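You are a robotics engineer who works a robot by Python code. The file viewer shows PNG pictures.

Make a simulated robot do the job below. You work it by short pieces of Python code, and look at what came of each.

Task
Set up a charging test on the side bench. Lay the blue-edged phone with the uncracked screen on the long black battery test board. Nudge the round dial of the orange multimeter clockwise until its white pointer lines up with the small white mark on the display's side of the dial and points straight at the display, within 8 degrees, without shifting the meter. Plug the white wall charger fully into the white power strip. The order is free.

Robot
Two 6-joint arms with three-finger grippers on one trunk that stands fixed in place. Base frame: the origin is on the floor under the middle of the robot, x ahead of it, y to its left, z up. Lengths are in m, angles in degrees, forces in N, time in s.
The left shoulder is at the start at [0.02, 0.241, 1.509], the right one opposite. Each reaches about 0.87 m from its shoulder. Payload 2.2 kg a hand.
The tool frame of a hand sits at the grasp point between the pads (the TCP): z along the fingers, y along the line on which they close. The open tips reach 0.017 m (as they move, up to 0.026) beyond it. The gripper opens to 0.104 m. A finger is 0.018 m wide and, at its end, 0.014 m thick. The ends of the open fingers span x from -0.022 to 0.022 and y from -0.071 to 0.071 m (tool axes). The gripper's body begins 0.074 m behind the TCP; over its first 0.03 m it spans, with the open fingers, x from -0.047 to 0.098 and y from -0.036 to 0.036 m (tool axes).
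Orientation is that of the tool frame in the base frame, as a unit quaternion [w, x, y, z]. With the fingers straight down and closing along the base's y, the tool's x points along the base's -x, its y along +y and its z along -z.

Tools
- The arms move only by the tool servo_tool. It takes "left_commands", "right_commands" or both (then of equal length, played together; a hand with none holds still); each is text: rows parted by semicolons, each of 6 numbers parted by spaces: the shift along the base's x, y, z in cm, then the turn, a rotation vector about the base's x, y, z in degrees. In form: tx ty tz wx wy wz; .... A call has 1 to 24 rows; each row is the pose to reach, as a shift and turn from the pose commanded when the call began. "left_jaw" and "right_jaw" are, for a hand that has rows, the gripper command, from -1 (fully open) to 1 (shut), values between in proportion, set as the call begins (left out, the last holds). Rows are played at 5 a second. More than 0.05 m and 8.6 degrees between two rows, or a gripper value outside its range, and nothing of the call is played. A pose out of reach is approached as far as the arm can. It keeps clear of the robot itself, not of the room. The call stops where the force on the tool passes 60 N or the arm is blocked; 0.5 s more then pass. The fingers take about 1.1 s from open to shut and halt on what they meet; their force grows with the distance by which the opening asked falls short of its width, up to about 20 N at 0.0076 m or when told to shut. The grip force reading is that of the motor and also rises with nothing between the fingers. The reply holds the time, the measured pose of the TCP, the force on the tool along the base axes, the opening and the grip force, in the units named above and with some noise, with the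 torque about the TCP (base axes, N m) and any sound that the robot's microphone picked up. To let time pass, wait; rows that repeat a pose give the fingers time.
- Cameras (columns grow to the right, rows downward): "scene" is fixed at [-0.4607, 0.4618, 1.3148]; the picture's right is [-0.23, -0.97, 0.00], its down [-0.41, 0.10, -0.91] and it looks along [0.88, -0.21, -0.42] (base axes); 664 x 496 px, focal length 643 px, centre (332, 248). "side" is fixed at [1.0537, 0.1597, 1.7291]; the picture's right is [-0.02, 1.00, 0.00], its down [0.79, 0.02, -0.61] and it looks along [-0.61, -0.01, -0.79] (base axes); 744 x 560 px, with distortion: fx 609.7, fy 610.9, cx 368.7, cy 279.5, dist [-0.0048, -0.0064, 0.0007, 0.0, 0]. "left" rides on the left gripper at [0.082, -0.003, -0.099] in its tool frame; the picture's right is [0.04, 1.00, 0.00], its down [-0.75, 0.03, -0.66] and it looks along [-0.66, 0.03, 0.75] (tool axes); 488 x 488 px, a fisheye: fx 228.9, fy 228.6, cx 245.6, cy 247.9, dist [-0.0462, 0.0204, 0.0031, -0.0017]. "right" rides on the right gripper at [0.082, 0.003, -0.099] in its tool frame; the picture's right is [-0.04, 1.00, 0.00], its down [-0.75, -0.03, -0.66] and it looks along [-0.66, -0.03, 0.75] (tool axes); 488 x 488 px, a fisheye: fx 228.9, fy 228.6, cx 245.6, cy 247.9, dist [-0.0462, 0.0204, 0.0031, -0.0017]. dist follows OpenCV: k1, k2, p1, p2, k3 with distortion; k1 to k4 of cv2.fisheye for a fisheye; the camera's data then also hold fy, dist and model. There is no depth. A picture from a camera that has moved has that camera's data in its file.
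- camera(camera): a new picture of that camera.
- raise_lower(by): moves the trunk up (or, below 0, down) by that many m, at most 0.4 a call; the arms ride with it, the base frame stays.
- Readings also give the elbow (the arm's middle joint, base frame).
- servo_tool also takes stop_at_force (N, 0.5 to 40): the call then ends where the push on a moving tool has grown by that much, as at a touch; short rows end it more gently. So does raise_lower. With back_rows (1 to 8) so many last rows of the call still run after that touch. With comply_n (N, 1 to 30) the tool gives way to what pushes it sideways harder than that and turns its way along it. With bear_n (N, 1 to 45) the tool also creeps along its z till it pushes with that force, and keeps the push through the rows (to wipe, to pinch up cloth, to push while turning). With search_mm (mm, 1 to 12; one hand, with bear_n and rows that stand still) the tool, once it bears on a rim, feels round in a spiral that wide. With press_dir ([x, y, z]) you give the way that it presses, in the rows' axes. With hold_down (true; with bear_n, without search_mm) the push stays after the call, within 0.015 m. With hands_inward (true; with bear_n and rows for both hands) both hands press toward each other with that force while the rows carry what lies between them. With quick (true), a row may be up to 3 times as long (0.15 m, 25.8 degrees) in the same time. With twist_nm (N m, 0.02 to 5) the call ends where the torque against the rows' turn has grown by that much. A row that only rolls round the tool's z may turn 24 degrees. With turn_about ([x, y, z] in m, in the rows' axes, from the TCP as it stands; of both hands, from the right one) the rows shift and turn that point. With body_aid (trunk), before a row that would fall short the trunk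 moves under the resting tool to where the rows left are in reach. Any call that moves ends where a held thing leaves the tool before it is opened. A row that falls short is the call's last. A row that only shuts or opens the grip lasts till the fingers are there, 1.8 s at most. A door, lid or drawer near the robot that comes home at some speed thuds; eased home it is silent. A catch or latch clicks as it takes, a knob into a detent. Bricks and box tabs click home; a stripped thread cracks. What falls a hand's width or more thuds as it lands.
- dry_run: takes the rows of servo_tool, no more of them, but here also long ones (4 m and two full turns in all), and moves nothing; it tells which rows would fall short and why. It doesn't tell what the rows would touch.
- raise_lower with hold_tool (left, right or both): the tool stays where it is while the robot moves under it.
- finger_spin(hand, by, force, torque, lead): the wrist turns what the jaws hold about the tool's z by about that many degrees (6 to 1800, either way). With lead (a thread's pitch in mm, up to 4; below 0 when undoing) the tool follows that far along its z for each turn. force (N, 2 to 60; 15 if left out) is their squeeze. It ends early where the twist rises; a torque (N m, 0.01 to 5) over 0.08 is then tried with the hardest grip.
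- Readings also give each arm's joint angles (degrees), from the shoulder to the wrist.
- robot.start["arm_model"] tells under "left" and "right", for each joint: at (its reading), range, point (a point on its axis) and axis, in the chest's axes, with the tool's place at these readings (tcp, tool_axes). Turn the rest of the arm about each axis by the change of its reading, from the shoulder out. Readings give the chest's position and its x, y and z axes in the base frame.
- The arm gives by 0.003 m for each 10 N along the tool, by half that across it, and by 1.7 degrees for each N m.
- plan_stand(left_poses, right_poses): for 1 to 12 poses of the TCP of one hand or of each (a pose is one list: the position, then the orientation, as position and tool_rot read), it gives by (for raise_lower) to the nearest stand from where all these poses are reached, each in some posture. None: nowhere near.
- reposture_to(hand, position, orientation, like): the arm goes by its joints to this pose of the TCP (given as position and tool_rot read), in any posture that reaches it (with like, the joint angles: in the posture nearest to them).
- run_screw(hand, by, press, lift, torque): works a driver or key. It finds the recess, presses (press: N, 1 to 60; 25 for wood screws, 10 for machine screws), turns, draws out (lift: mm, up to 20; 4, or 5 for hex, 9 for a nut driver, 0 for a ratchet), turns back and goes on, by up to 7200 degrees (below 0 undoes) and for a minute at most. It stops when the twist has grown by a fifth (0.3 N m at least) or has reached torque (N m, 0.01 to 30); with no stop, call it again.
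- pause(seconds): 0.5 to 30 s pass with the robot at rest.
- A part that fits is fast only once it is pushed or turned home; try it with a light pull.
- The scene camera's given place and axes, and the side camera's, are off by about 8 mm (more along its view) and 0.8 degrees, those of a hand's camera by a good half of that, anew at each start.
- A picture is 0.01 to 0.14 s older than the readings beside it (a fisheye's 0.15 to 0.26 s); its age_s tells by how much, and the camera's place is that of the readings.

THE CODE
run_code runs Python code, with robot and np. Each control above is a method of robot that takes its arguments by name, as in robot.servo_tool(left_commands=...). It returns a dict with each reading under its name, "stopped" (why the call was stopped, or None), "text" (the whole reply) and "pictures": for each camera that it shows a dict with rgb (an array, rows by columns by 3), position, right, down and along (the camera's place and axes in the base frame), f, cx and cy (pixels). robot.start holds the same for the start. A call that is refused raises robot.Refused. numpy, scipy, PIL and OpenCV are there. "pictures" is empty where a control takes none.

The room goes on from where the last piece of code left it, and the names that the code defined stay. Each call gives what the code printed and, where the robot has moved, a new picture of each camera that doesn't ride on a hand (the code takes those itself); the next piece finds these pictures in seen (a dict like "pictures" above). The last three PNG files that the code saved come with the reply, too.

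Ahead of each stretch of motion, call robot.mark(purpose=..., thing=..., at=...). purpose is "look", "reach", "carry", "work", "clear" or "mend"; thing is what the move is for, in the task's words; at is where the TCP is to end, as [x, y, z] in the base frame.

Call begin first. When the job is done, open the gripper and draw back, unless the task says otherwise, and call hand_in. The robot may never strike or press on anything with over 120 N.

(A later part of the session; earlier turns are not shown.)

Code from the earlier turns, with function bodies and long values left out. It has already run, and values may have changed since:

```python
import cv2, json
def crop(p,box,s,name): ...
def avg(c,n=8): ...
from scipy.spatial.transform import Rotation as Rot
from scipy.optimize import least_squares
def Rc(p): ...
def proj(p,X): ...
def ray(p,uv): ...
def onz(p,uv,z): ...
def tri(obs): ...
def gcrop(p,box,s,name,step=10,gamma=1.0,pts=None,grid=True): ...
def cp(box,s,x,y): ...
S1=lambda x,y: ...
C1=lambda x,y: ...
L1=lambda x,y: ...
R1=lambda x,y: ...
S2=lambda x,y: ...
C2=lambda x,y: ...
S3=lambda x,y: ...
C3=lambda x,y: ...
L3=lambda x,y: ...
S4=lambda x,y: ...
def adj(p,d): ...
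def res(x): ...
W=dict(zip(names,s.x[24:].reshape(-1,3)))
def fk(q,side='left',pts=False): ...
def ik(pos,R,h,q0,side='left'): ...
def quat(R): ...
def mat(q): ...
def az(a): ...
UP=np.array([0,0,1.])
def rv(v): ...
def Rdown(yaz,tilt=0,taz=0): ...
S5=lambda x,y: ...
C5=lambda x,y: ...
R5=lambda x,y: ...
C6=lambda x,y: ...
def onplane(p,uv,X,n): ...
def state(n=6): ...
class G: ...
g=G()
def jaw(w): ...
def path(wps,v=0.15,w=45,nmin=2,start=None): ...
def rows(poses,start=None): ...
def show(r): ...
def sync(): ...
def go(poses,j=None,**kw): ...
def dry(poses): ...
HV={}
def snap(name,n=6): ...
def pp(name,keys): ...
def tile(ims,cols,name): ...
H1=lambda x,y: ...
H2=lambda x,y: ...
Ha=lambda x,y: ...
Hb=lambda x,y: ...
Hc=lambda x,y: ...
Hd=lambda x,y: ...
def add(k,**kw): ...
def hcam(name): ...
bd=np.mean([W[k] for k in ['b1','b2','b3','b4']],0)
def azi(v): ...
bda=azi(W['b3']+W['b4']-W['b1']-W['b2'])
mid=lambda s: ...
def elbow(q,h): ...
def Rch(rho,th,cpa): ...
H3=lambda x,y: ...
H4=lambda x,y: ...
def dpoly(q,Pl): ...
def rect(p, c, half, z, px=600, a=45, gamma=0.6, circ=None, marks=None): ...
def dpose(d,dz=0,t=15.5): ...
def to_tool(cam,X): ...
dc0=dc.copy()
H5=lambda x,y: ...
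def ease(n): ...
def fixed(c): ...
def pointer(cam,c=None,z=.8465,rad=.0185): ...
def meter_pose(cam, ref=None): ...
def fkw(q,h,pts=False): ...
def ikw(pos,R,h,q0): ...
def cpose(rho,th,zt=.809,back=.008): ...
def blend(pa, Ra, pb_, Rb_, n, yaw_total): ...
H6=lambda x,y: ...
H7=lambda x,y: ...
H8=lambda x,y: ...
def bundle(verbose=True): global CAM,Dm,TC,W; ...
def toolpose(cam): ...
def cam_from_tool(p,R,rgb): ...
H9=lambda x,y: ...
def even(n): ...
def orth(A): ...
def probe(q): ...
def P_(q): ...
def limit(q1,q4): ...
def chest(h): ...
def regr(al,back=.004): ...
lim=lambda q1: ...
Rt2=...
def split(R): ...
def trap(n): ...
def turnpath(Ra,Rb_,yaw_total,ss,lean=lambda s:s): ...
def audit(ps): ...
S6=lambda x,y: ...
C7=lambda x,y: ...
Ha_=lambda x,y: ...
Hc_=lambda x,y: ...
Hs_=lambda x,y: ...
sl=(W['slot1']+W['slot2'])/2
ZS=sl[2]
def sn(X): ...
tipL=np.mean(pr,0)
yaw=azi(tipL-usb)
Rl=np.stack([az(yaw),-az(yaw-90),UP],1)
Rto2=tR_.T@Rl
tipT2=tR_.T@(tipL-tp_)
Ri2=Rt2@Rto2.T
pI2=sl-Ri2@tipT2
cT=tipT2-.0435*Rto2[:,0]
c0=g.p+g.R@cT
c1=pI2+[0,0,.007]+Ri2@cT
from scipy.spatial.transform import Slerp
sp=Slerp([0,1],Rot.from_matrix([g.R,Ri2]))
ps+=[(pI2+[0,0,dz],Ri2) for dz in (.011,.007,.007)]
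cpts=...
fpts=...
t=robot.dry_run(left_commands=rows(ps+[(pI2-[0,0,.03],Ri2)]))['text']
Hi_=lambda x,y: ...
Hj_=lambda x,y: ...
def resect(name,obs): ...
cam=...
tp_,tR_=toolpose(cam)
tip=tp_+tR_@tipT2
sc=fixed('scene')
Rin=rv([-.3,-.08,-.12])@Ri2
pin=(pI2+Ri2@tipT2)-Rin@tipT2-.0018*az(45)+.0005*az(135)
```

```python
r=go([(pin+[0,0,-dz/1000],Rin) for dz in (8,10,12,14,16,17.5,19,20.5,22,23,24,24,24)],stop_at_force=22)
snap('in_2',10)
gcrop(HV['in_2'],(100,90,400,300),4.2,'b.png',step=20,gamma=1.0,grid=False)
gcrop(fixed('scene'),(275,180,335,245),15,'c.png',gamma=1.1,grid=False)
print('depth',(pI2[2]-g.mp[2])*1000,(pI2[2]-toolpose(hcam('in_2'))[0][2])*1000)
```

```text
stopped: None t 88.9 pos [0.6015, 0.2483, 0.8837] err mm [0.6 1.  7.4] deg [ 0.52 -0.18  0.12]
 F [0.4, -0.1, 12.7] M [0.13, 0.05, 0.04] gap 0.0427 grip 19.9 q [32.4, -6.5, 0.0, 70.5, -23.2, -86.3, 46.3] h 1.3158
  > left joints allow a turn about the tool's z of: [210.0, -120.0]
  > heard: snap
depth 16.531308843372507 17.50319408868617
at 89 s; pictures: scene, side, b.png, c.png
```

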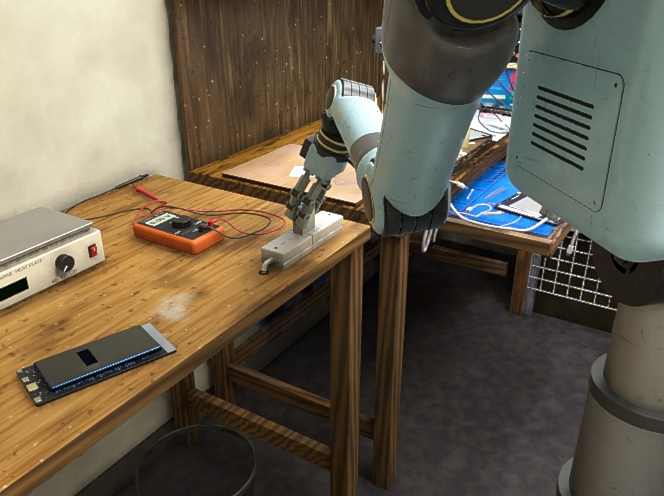

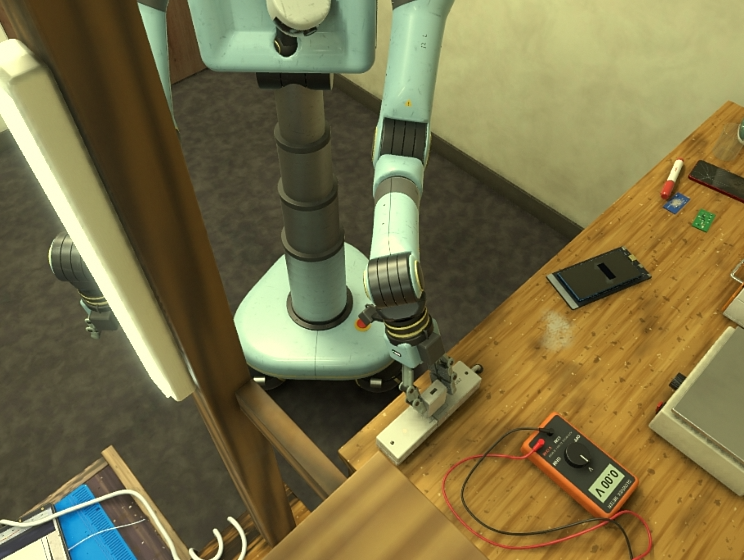

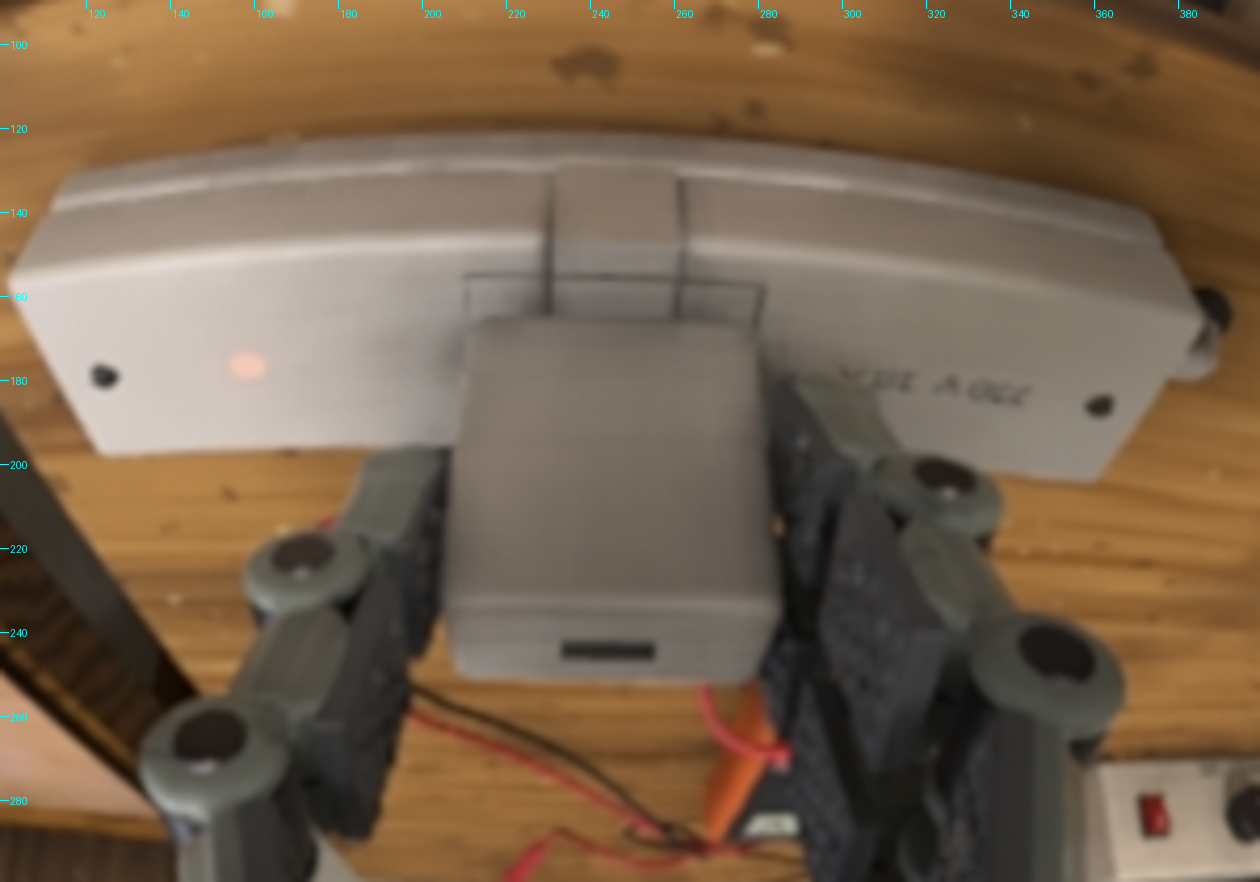

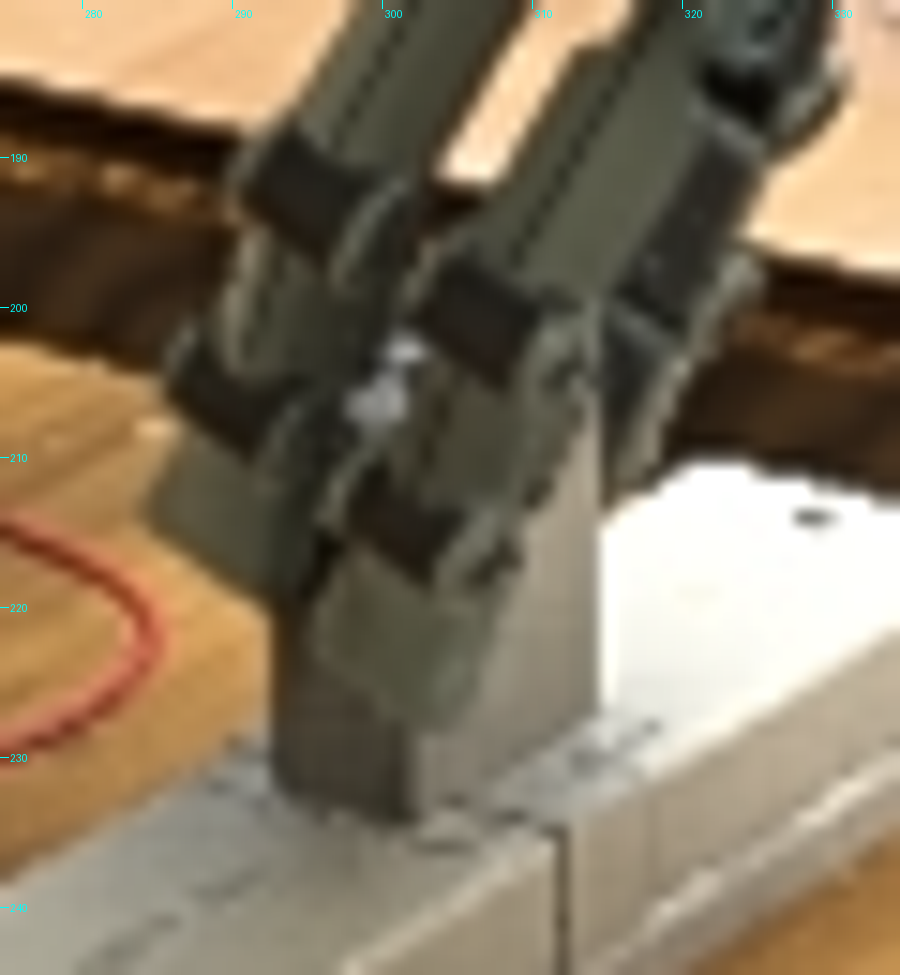

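```python
cam=resect('in_2',dict(screwB=Hi_(105,376),screwA=Hi_(1100,405),led=Hi_(247,365)))
tp_,tR_=toolpose(cam); print('tip',sn(tp_+tR_@tipT2))
robot.mark(purpose='work',thing='white wall charger, light pull to check that it holds',at=(pin-[0,0,.017]).tolist())
r=go([(pin+[0,0,-dz/1000],Rin) for dz in (21,18.5,17,15.8,15.8,15.8)])
snap('in_3',10)
gcrop(HV['in_3'],(100,90,400,300),4.2,'b.png',step=20,gamma=1.0,grid=False)
def shift(a,b,box):
    A,B=[cv2.cvtColor(HV[v]['rgb'],cv2.COLOR_RGB2GRAY).astype(np.float32)[box[1]:box[3],box[0]:box[2]] for v in (a,b)]
    w=np.eye(2,3,dtype=np.float32); return cv2.findTransformECC(A,B,w,cv2.MOTION_TRANSLATION)[1][:,2]
print('strip shift px',shift('in_2','in_3',(200,115,300,160)),'charger shift px',shift('in_2','in_3',(215,225,275,250)))
```

```text
[-0.5  0.3 -0.1] [-0.01 -0.06  0.  ] [-0.2 -0.2 -0.  -0.   0.2  0.2]
tip [  0.3   0.9 -17.1]
stopped: None t 90.2 pos [0.6017, 0.2485, 0.8838] err mm [ 0.8  1.2 -0.7] deg [ 0.46 -0.09  0.23]
 F [4.4, 1.8, 0.0] M [0.09, -0.12, -0.02] gap 0.0427 grip 19.7 q [32.3, -6.5, 0.0, 70.9, -23.1, -86.6, 46.2] h 1.3175
  > left joints allow a turn about the tool's z of: [210.0, -120.0]
strip shift px [-0.0103 -0.0339] charger shift px [-0.0118 -0.0015]
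at 90 s; pictures: scene, side, b.png
```

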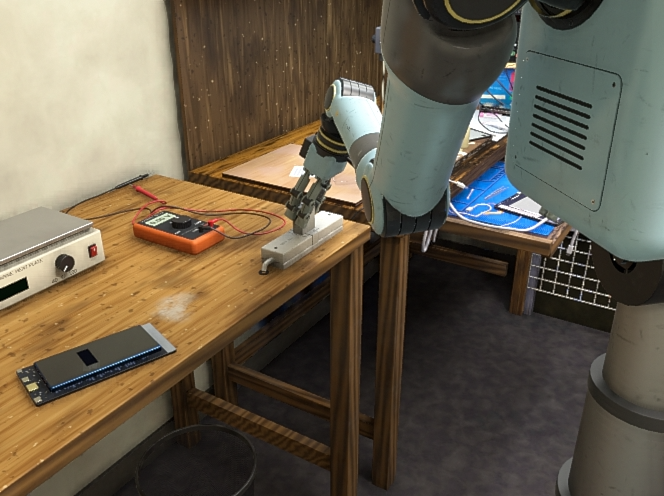

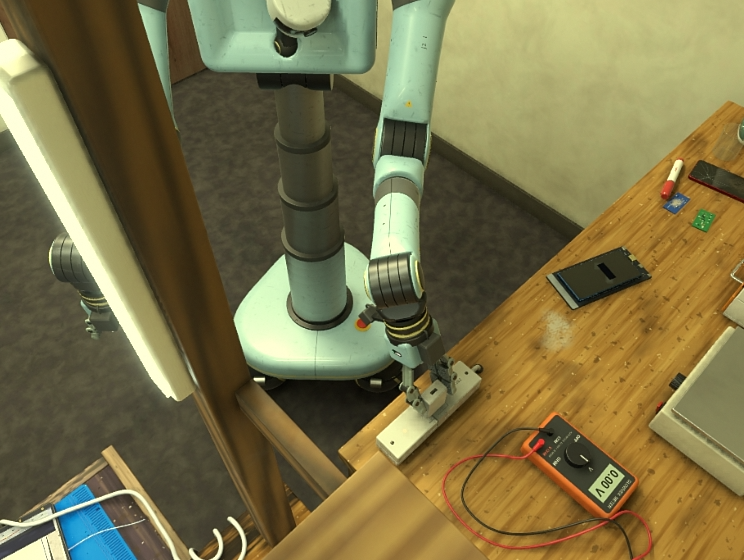

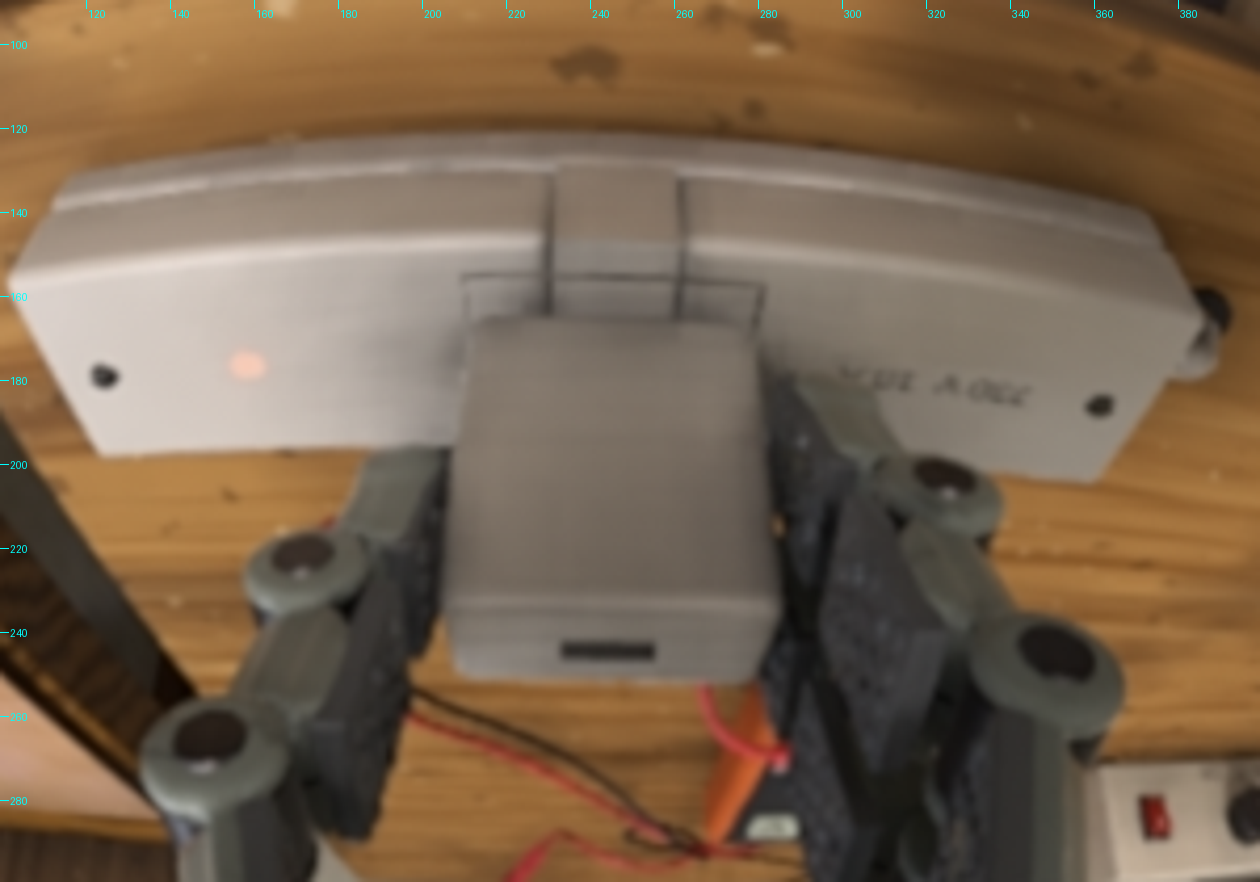

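```python
pin2=pin+[.0009,.0005,0]
r=go([(pin2+[0,0,-dz/1000],Rin) for dz in (14.8,13.9,13.9,13.9)])
snap('in_4',10)
print('strip shift px',shift('in_2','in_4',(200,115,300,160)),'charger shift px',shift('in_2','in_4',(215,225,275,250)))
```

```text
stopped: None t 91.1 pos [0.6031, 0.2484, 0.8832] err mm [ 1.3  0.6 -3.2] deg [0.18 0.28 0.25]
 F [-0.6, 0.1, -6.2] M [-0.05, 0.03, 0.02] gap 0.0427 grip 19.8 q [32.6, -6.4, 0.0, 70.5, -22.6, -86.9, 46.1] h 1.3175
  > left joints allow a turn about the tool's z of: [210.0, -120.0]
strip shift px [-0.0296 -0.1335] charger shift px [ 0.0638 -0.0151]
at 91 s; pictures: scene, side
```

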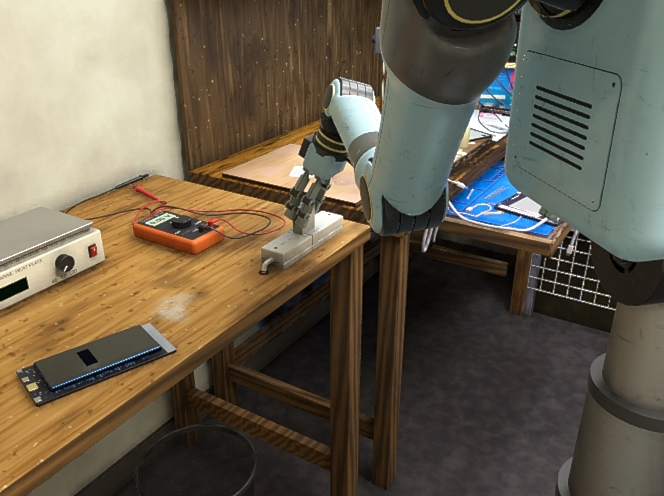

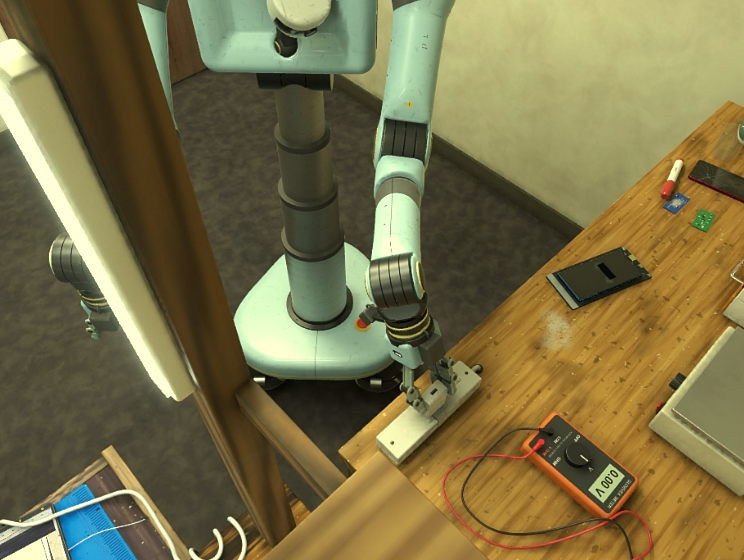

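```python
p0=pin2+[0,0,-.0185]
r=go([(pin2+[0,0,-.0165],Rin),(p0,Rin)])
end=np.array([.565,.265,1.005])
ps=[(p0+[0,0,.001],Rin)]*2+path([(p0-Rin[:,2]*.05,Rin),(end,Rin)],v=.09,start=(p0+[0,0,.001],Rin))
audit(ps); t=robot.dry_run(left_commands=rows(ps))['text']; print(t)
if t.startswith('every'):
    robot.mark(purpose='clear',thing='white wall charger',at=end.tolist())
    r=go(ps,-1)
    snap('end'); sd=fixed('side'); sc=fixed('scene')
    print('pointer',pointer(sd),'meter',meter_pose(sd))
    top=[sl+[0,0,.0515]+a*az(135)+b*az(45) for a in(-.021,.021) for b in(-.011,.011)]
    gcrop(sc,(255,185,355,275),11,'a.png',gamma=1.2,grid=False,pts=proj(sc,top))
    tile([rect(sd,dc0,.1,.832,gamma=.9),rect(sd,dc0,.035,.8462,circ=.0185),rect(sd,bd,.12,.812,a=bda,gamma=.8),rect(sd,sl,.12,ZS,gamma=1.1)],2,'b.png')
    gcrop(HV['end'],(0,0,488,400),2.6,'c.png',step=20,grid=False)
```

```text
stopped: None t 91.7 pos [0.603, 0.2484, 0.8832] err mm [1.2 0.6 1.4] deg [0.27 0.08 0.23]
 F [-0.5, -1.7, 0.5] M [-0.04, 0.09, 0.01] gap 0.0427 grip 20.0 q [32.6, -6.3, 0.0, 70.4, -22.5, -86.7, 46.2] h 1.3167
  > left joints allow a turn about the tool's z of: [210.0, -120.0]
min [  31.6   -9.    69.7  -25.  -107.7   37.3    0.     0.     0. ]
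max [ 32.8  -5.6  92.5 -22.2 -86.2  46.2   0.   20.6   0. ]
every row is in reach
stopped: None t 94.1 pos [0.5666, 0.2656, 1.0042] err mm [ 1.6  0.6 -0.8] deg [0.27 0.08 0.23]
 F [0.2, 0.1, 0.1] M [-0.01, 0.01, 0.01] gap 0.1038 grip 0.1 q [33.2, -5.7, 0.0, 92.8, -23.1, -107.9, 37.2] h 1.3166
  > left joints allow a turn about the tool's z of: [210.0, -130.0]
pointer (np.float64(45.9), np.float64(44.2)) meter [ 0.92 -0.05 -0.17]
at 94 s; pictures: scene, side, a.png, b.png, c.png
```

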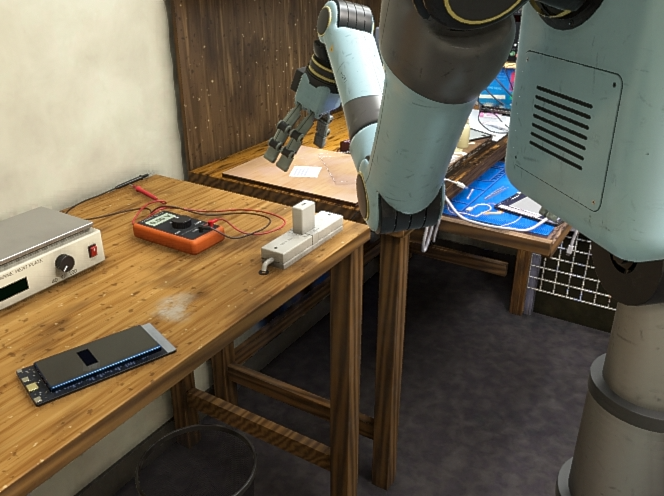

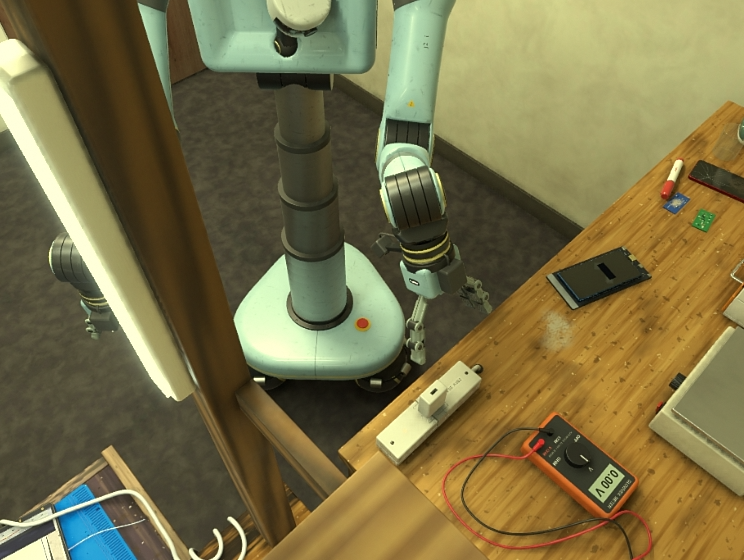

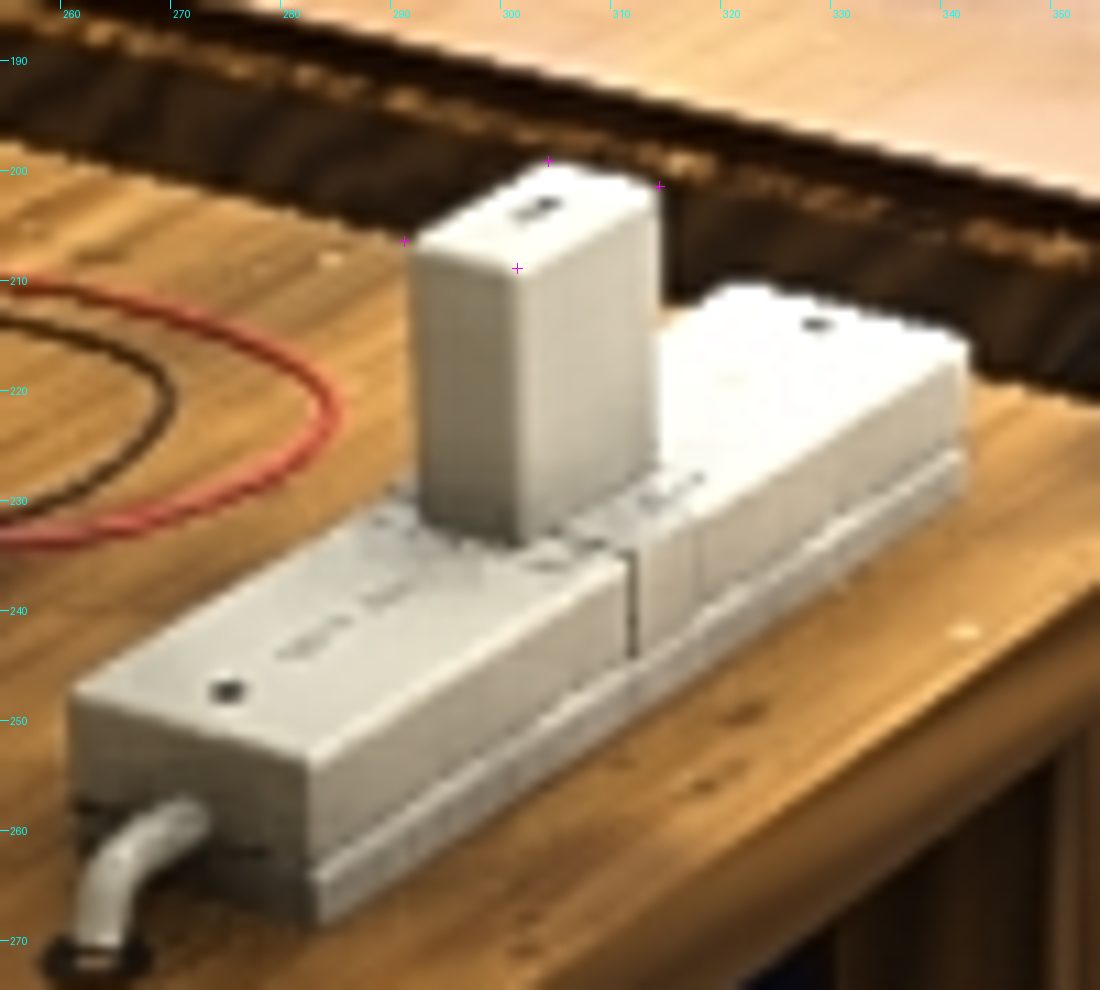

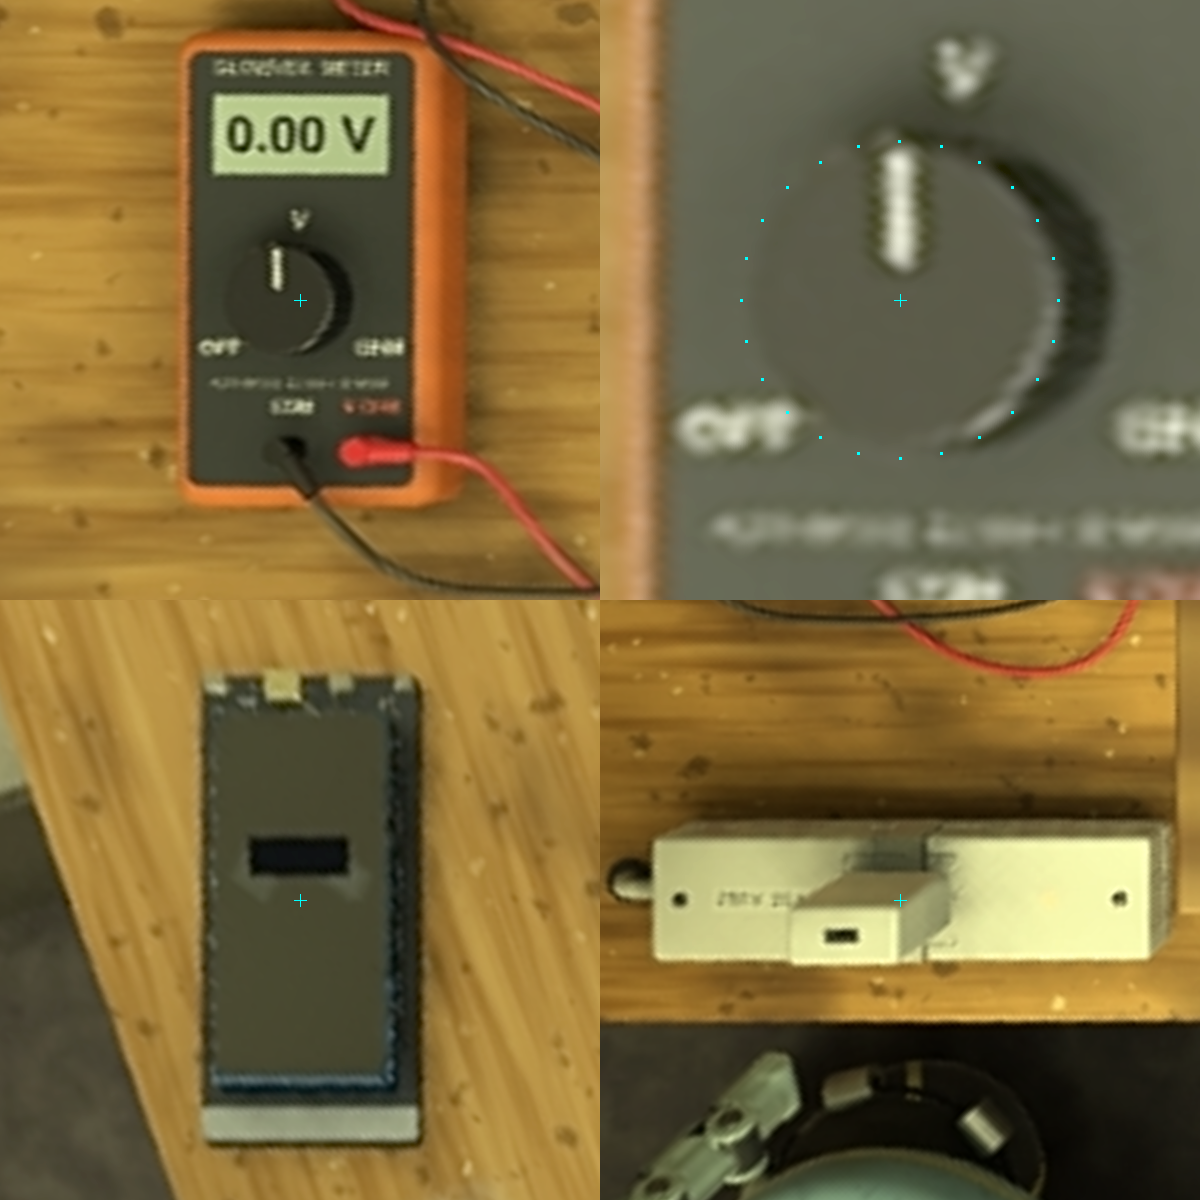

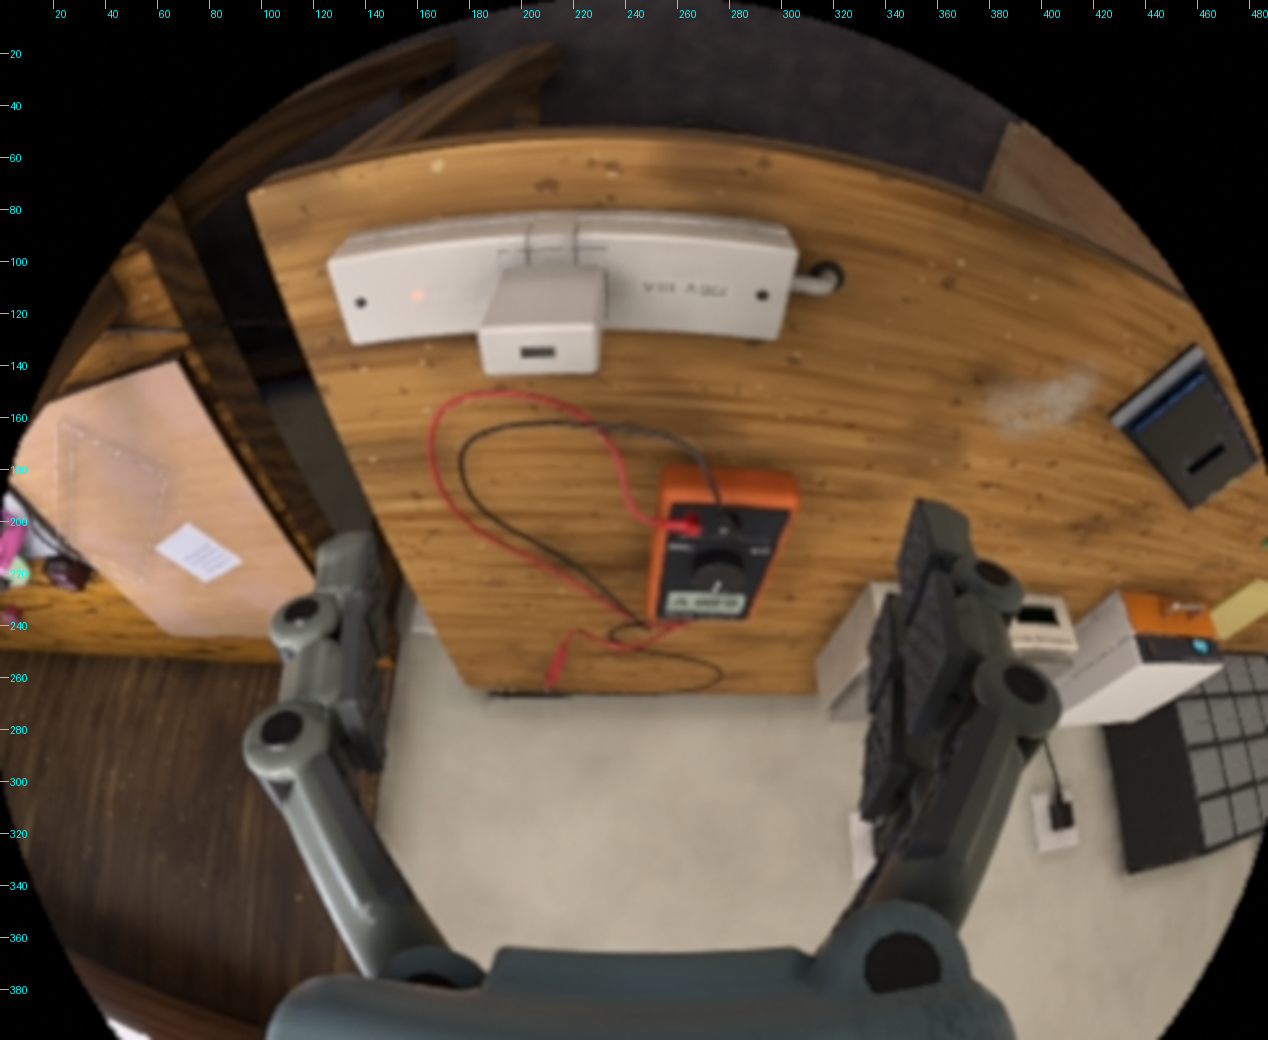

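Request:
hand_in()

```text
Handed in.
```

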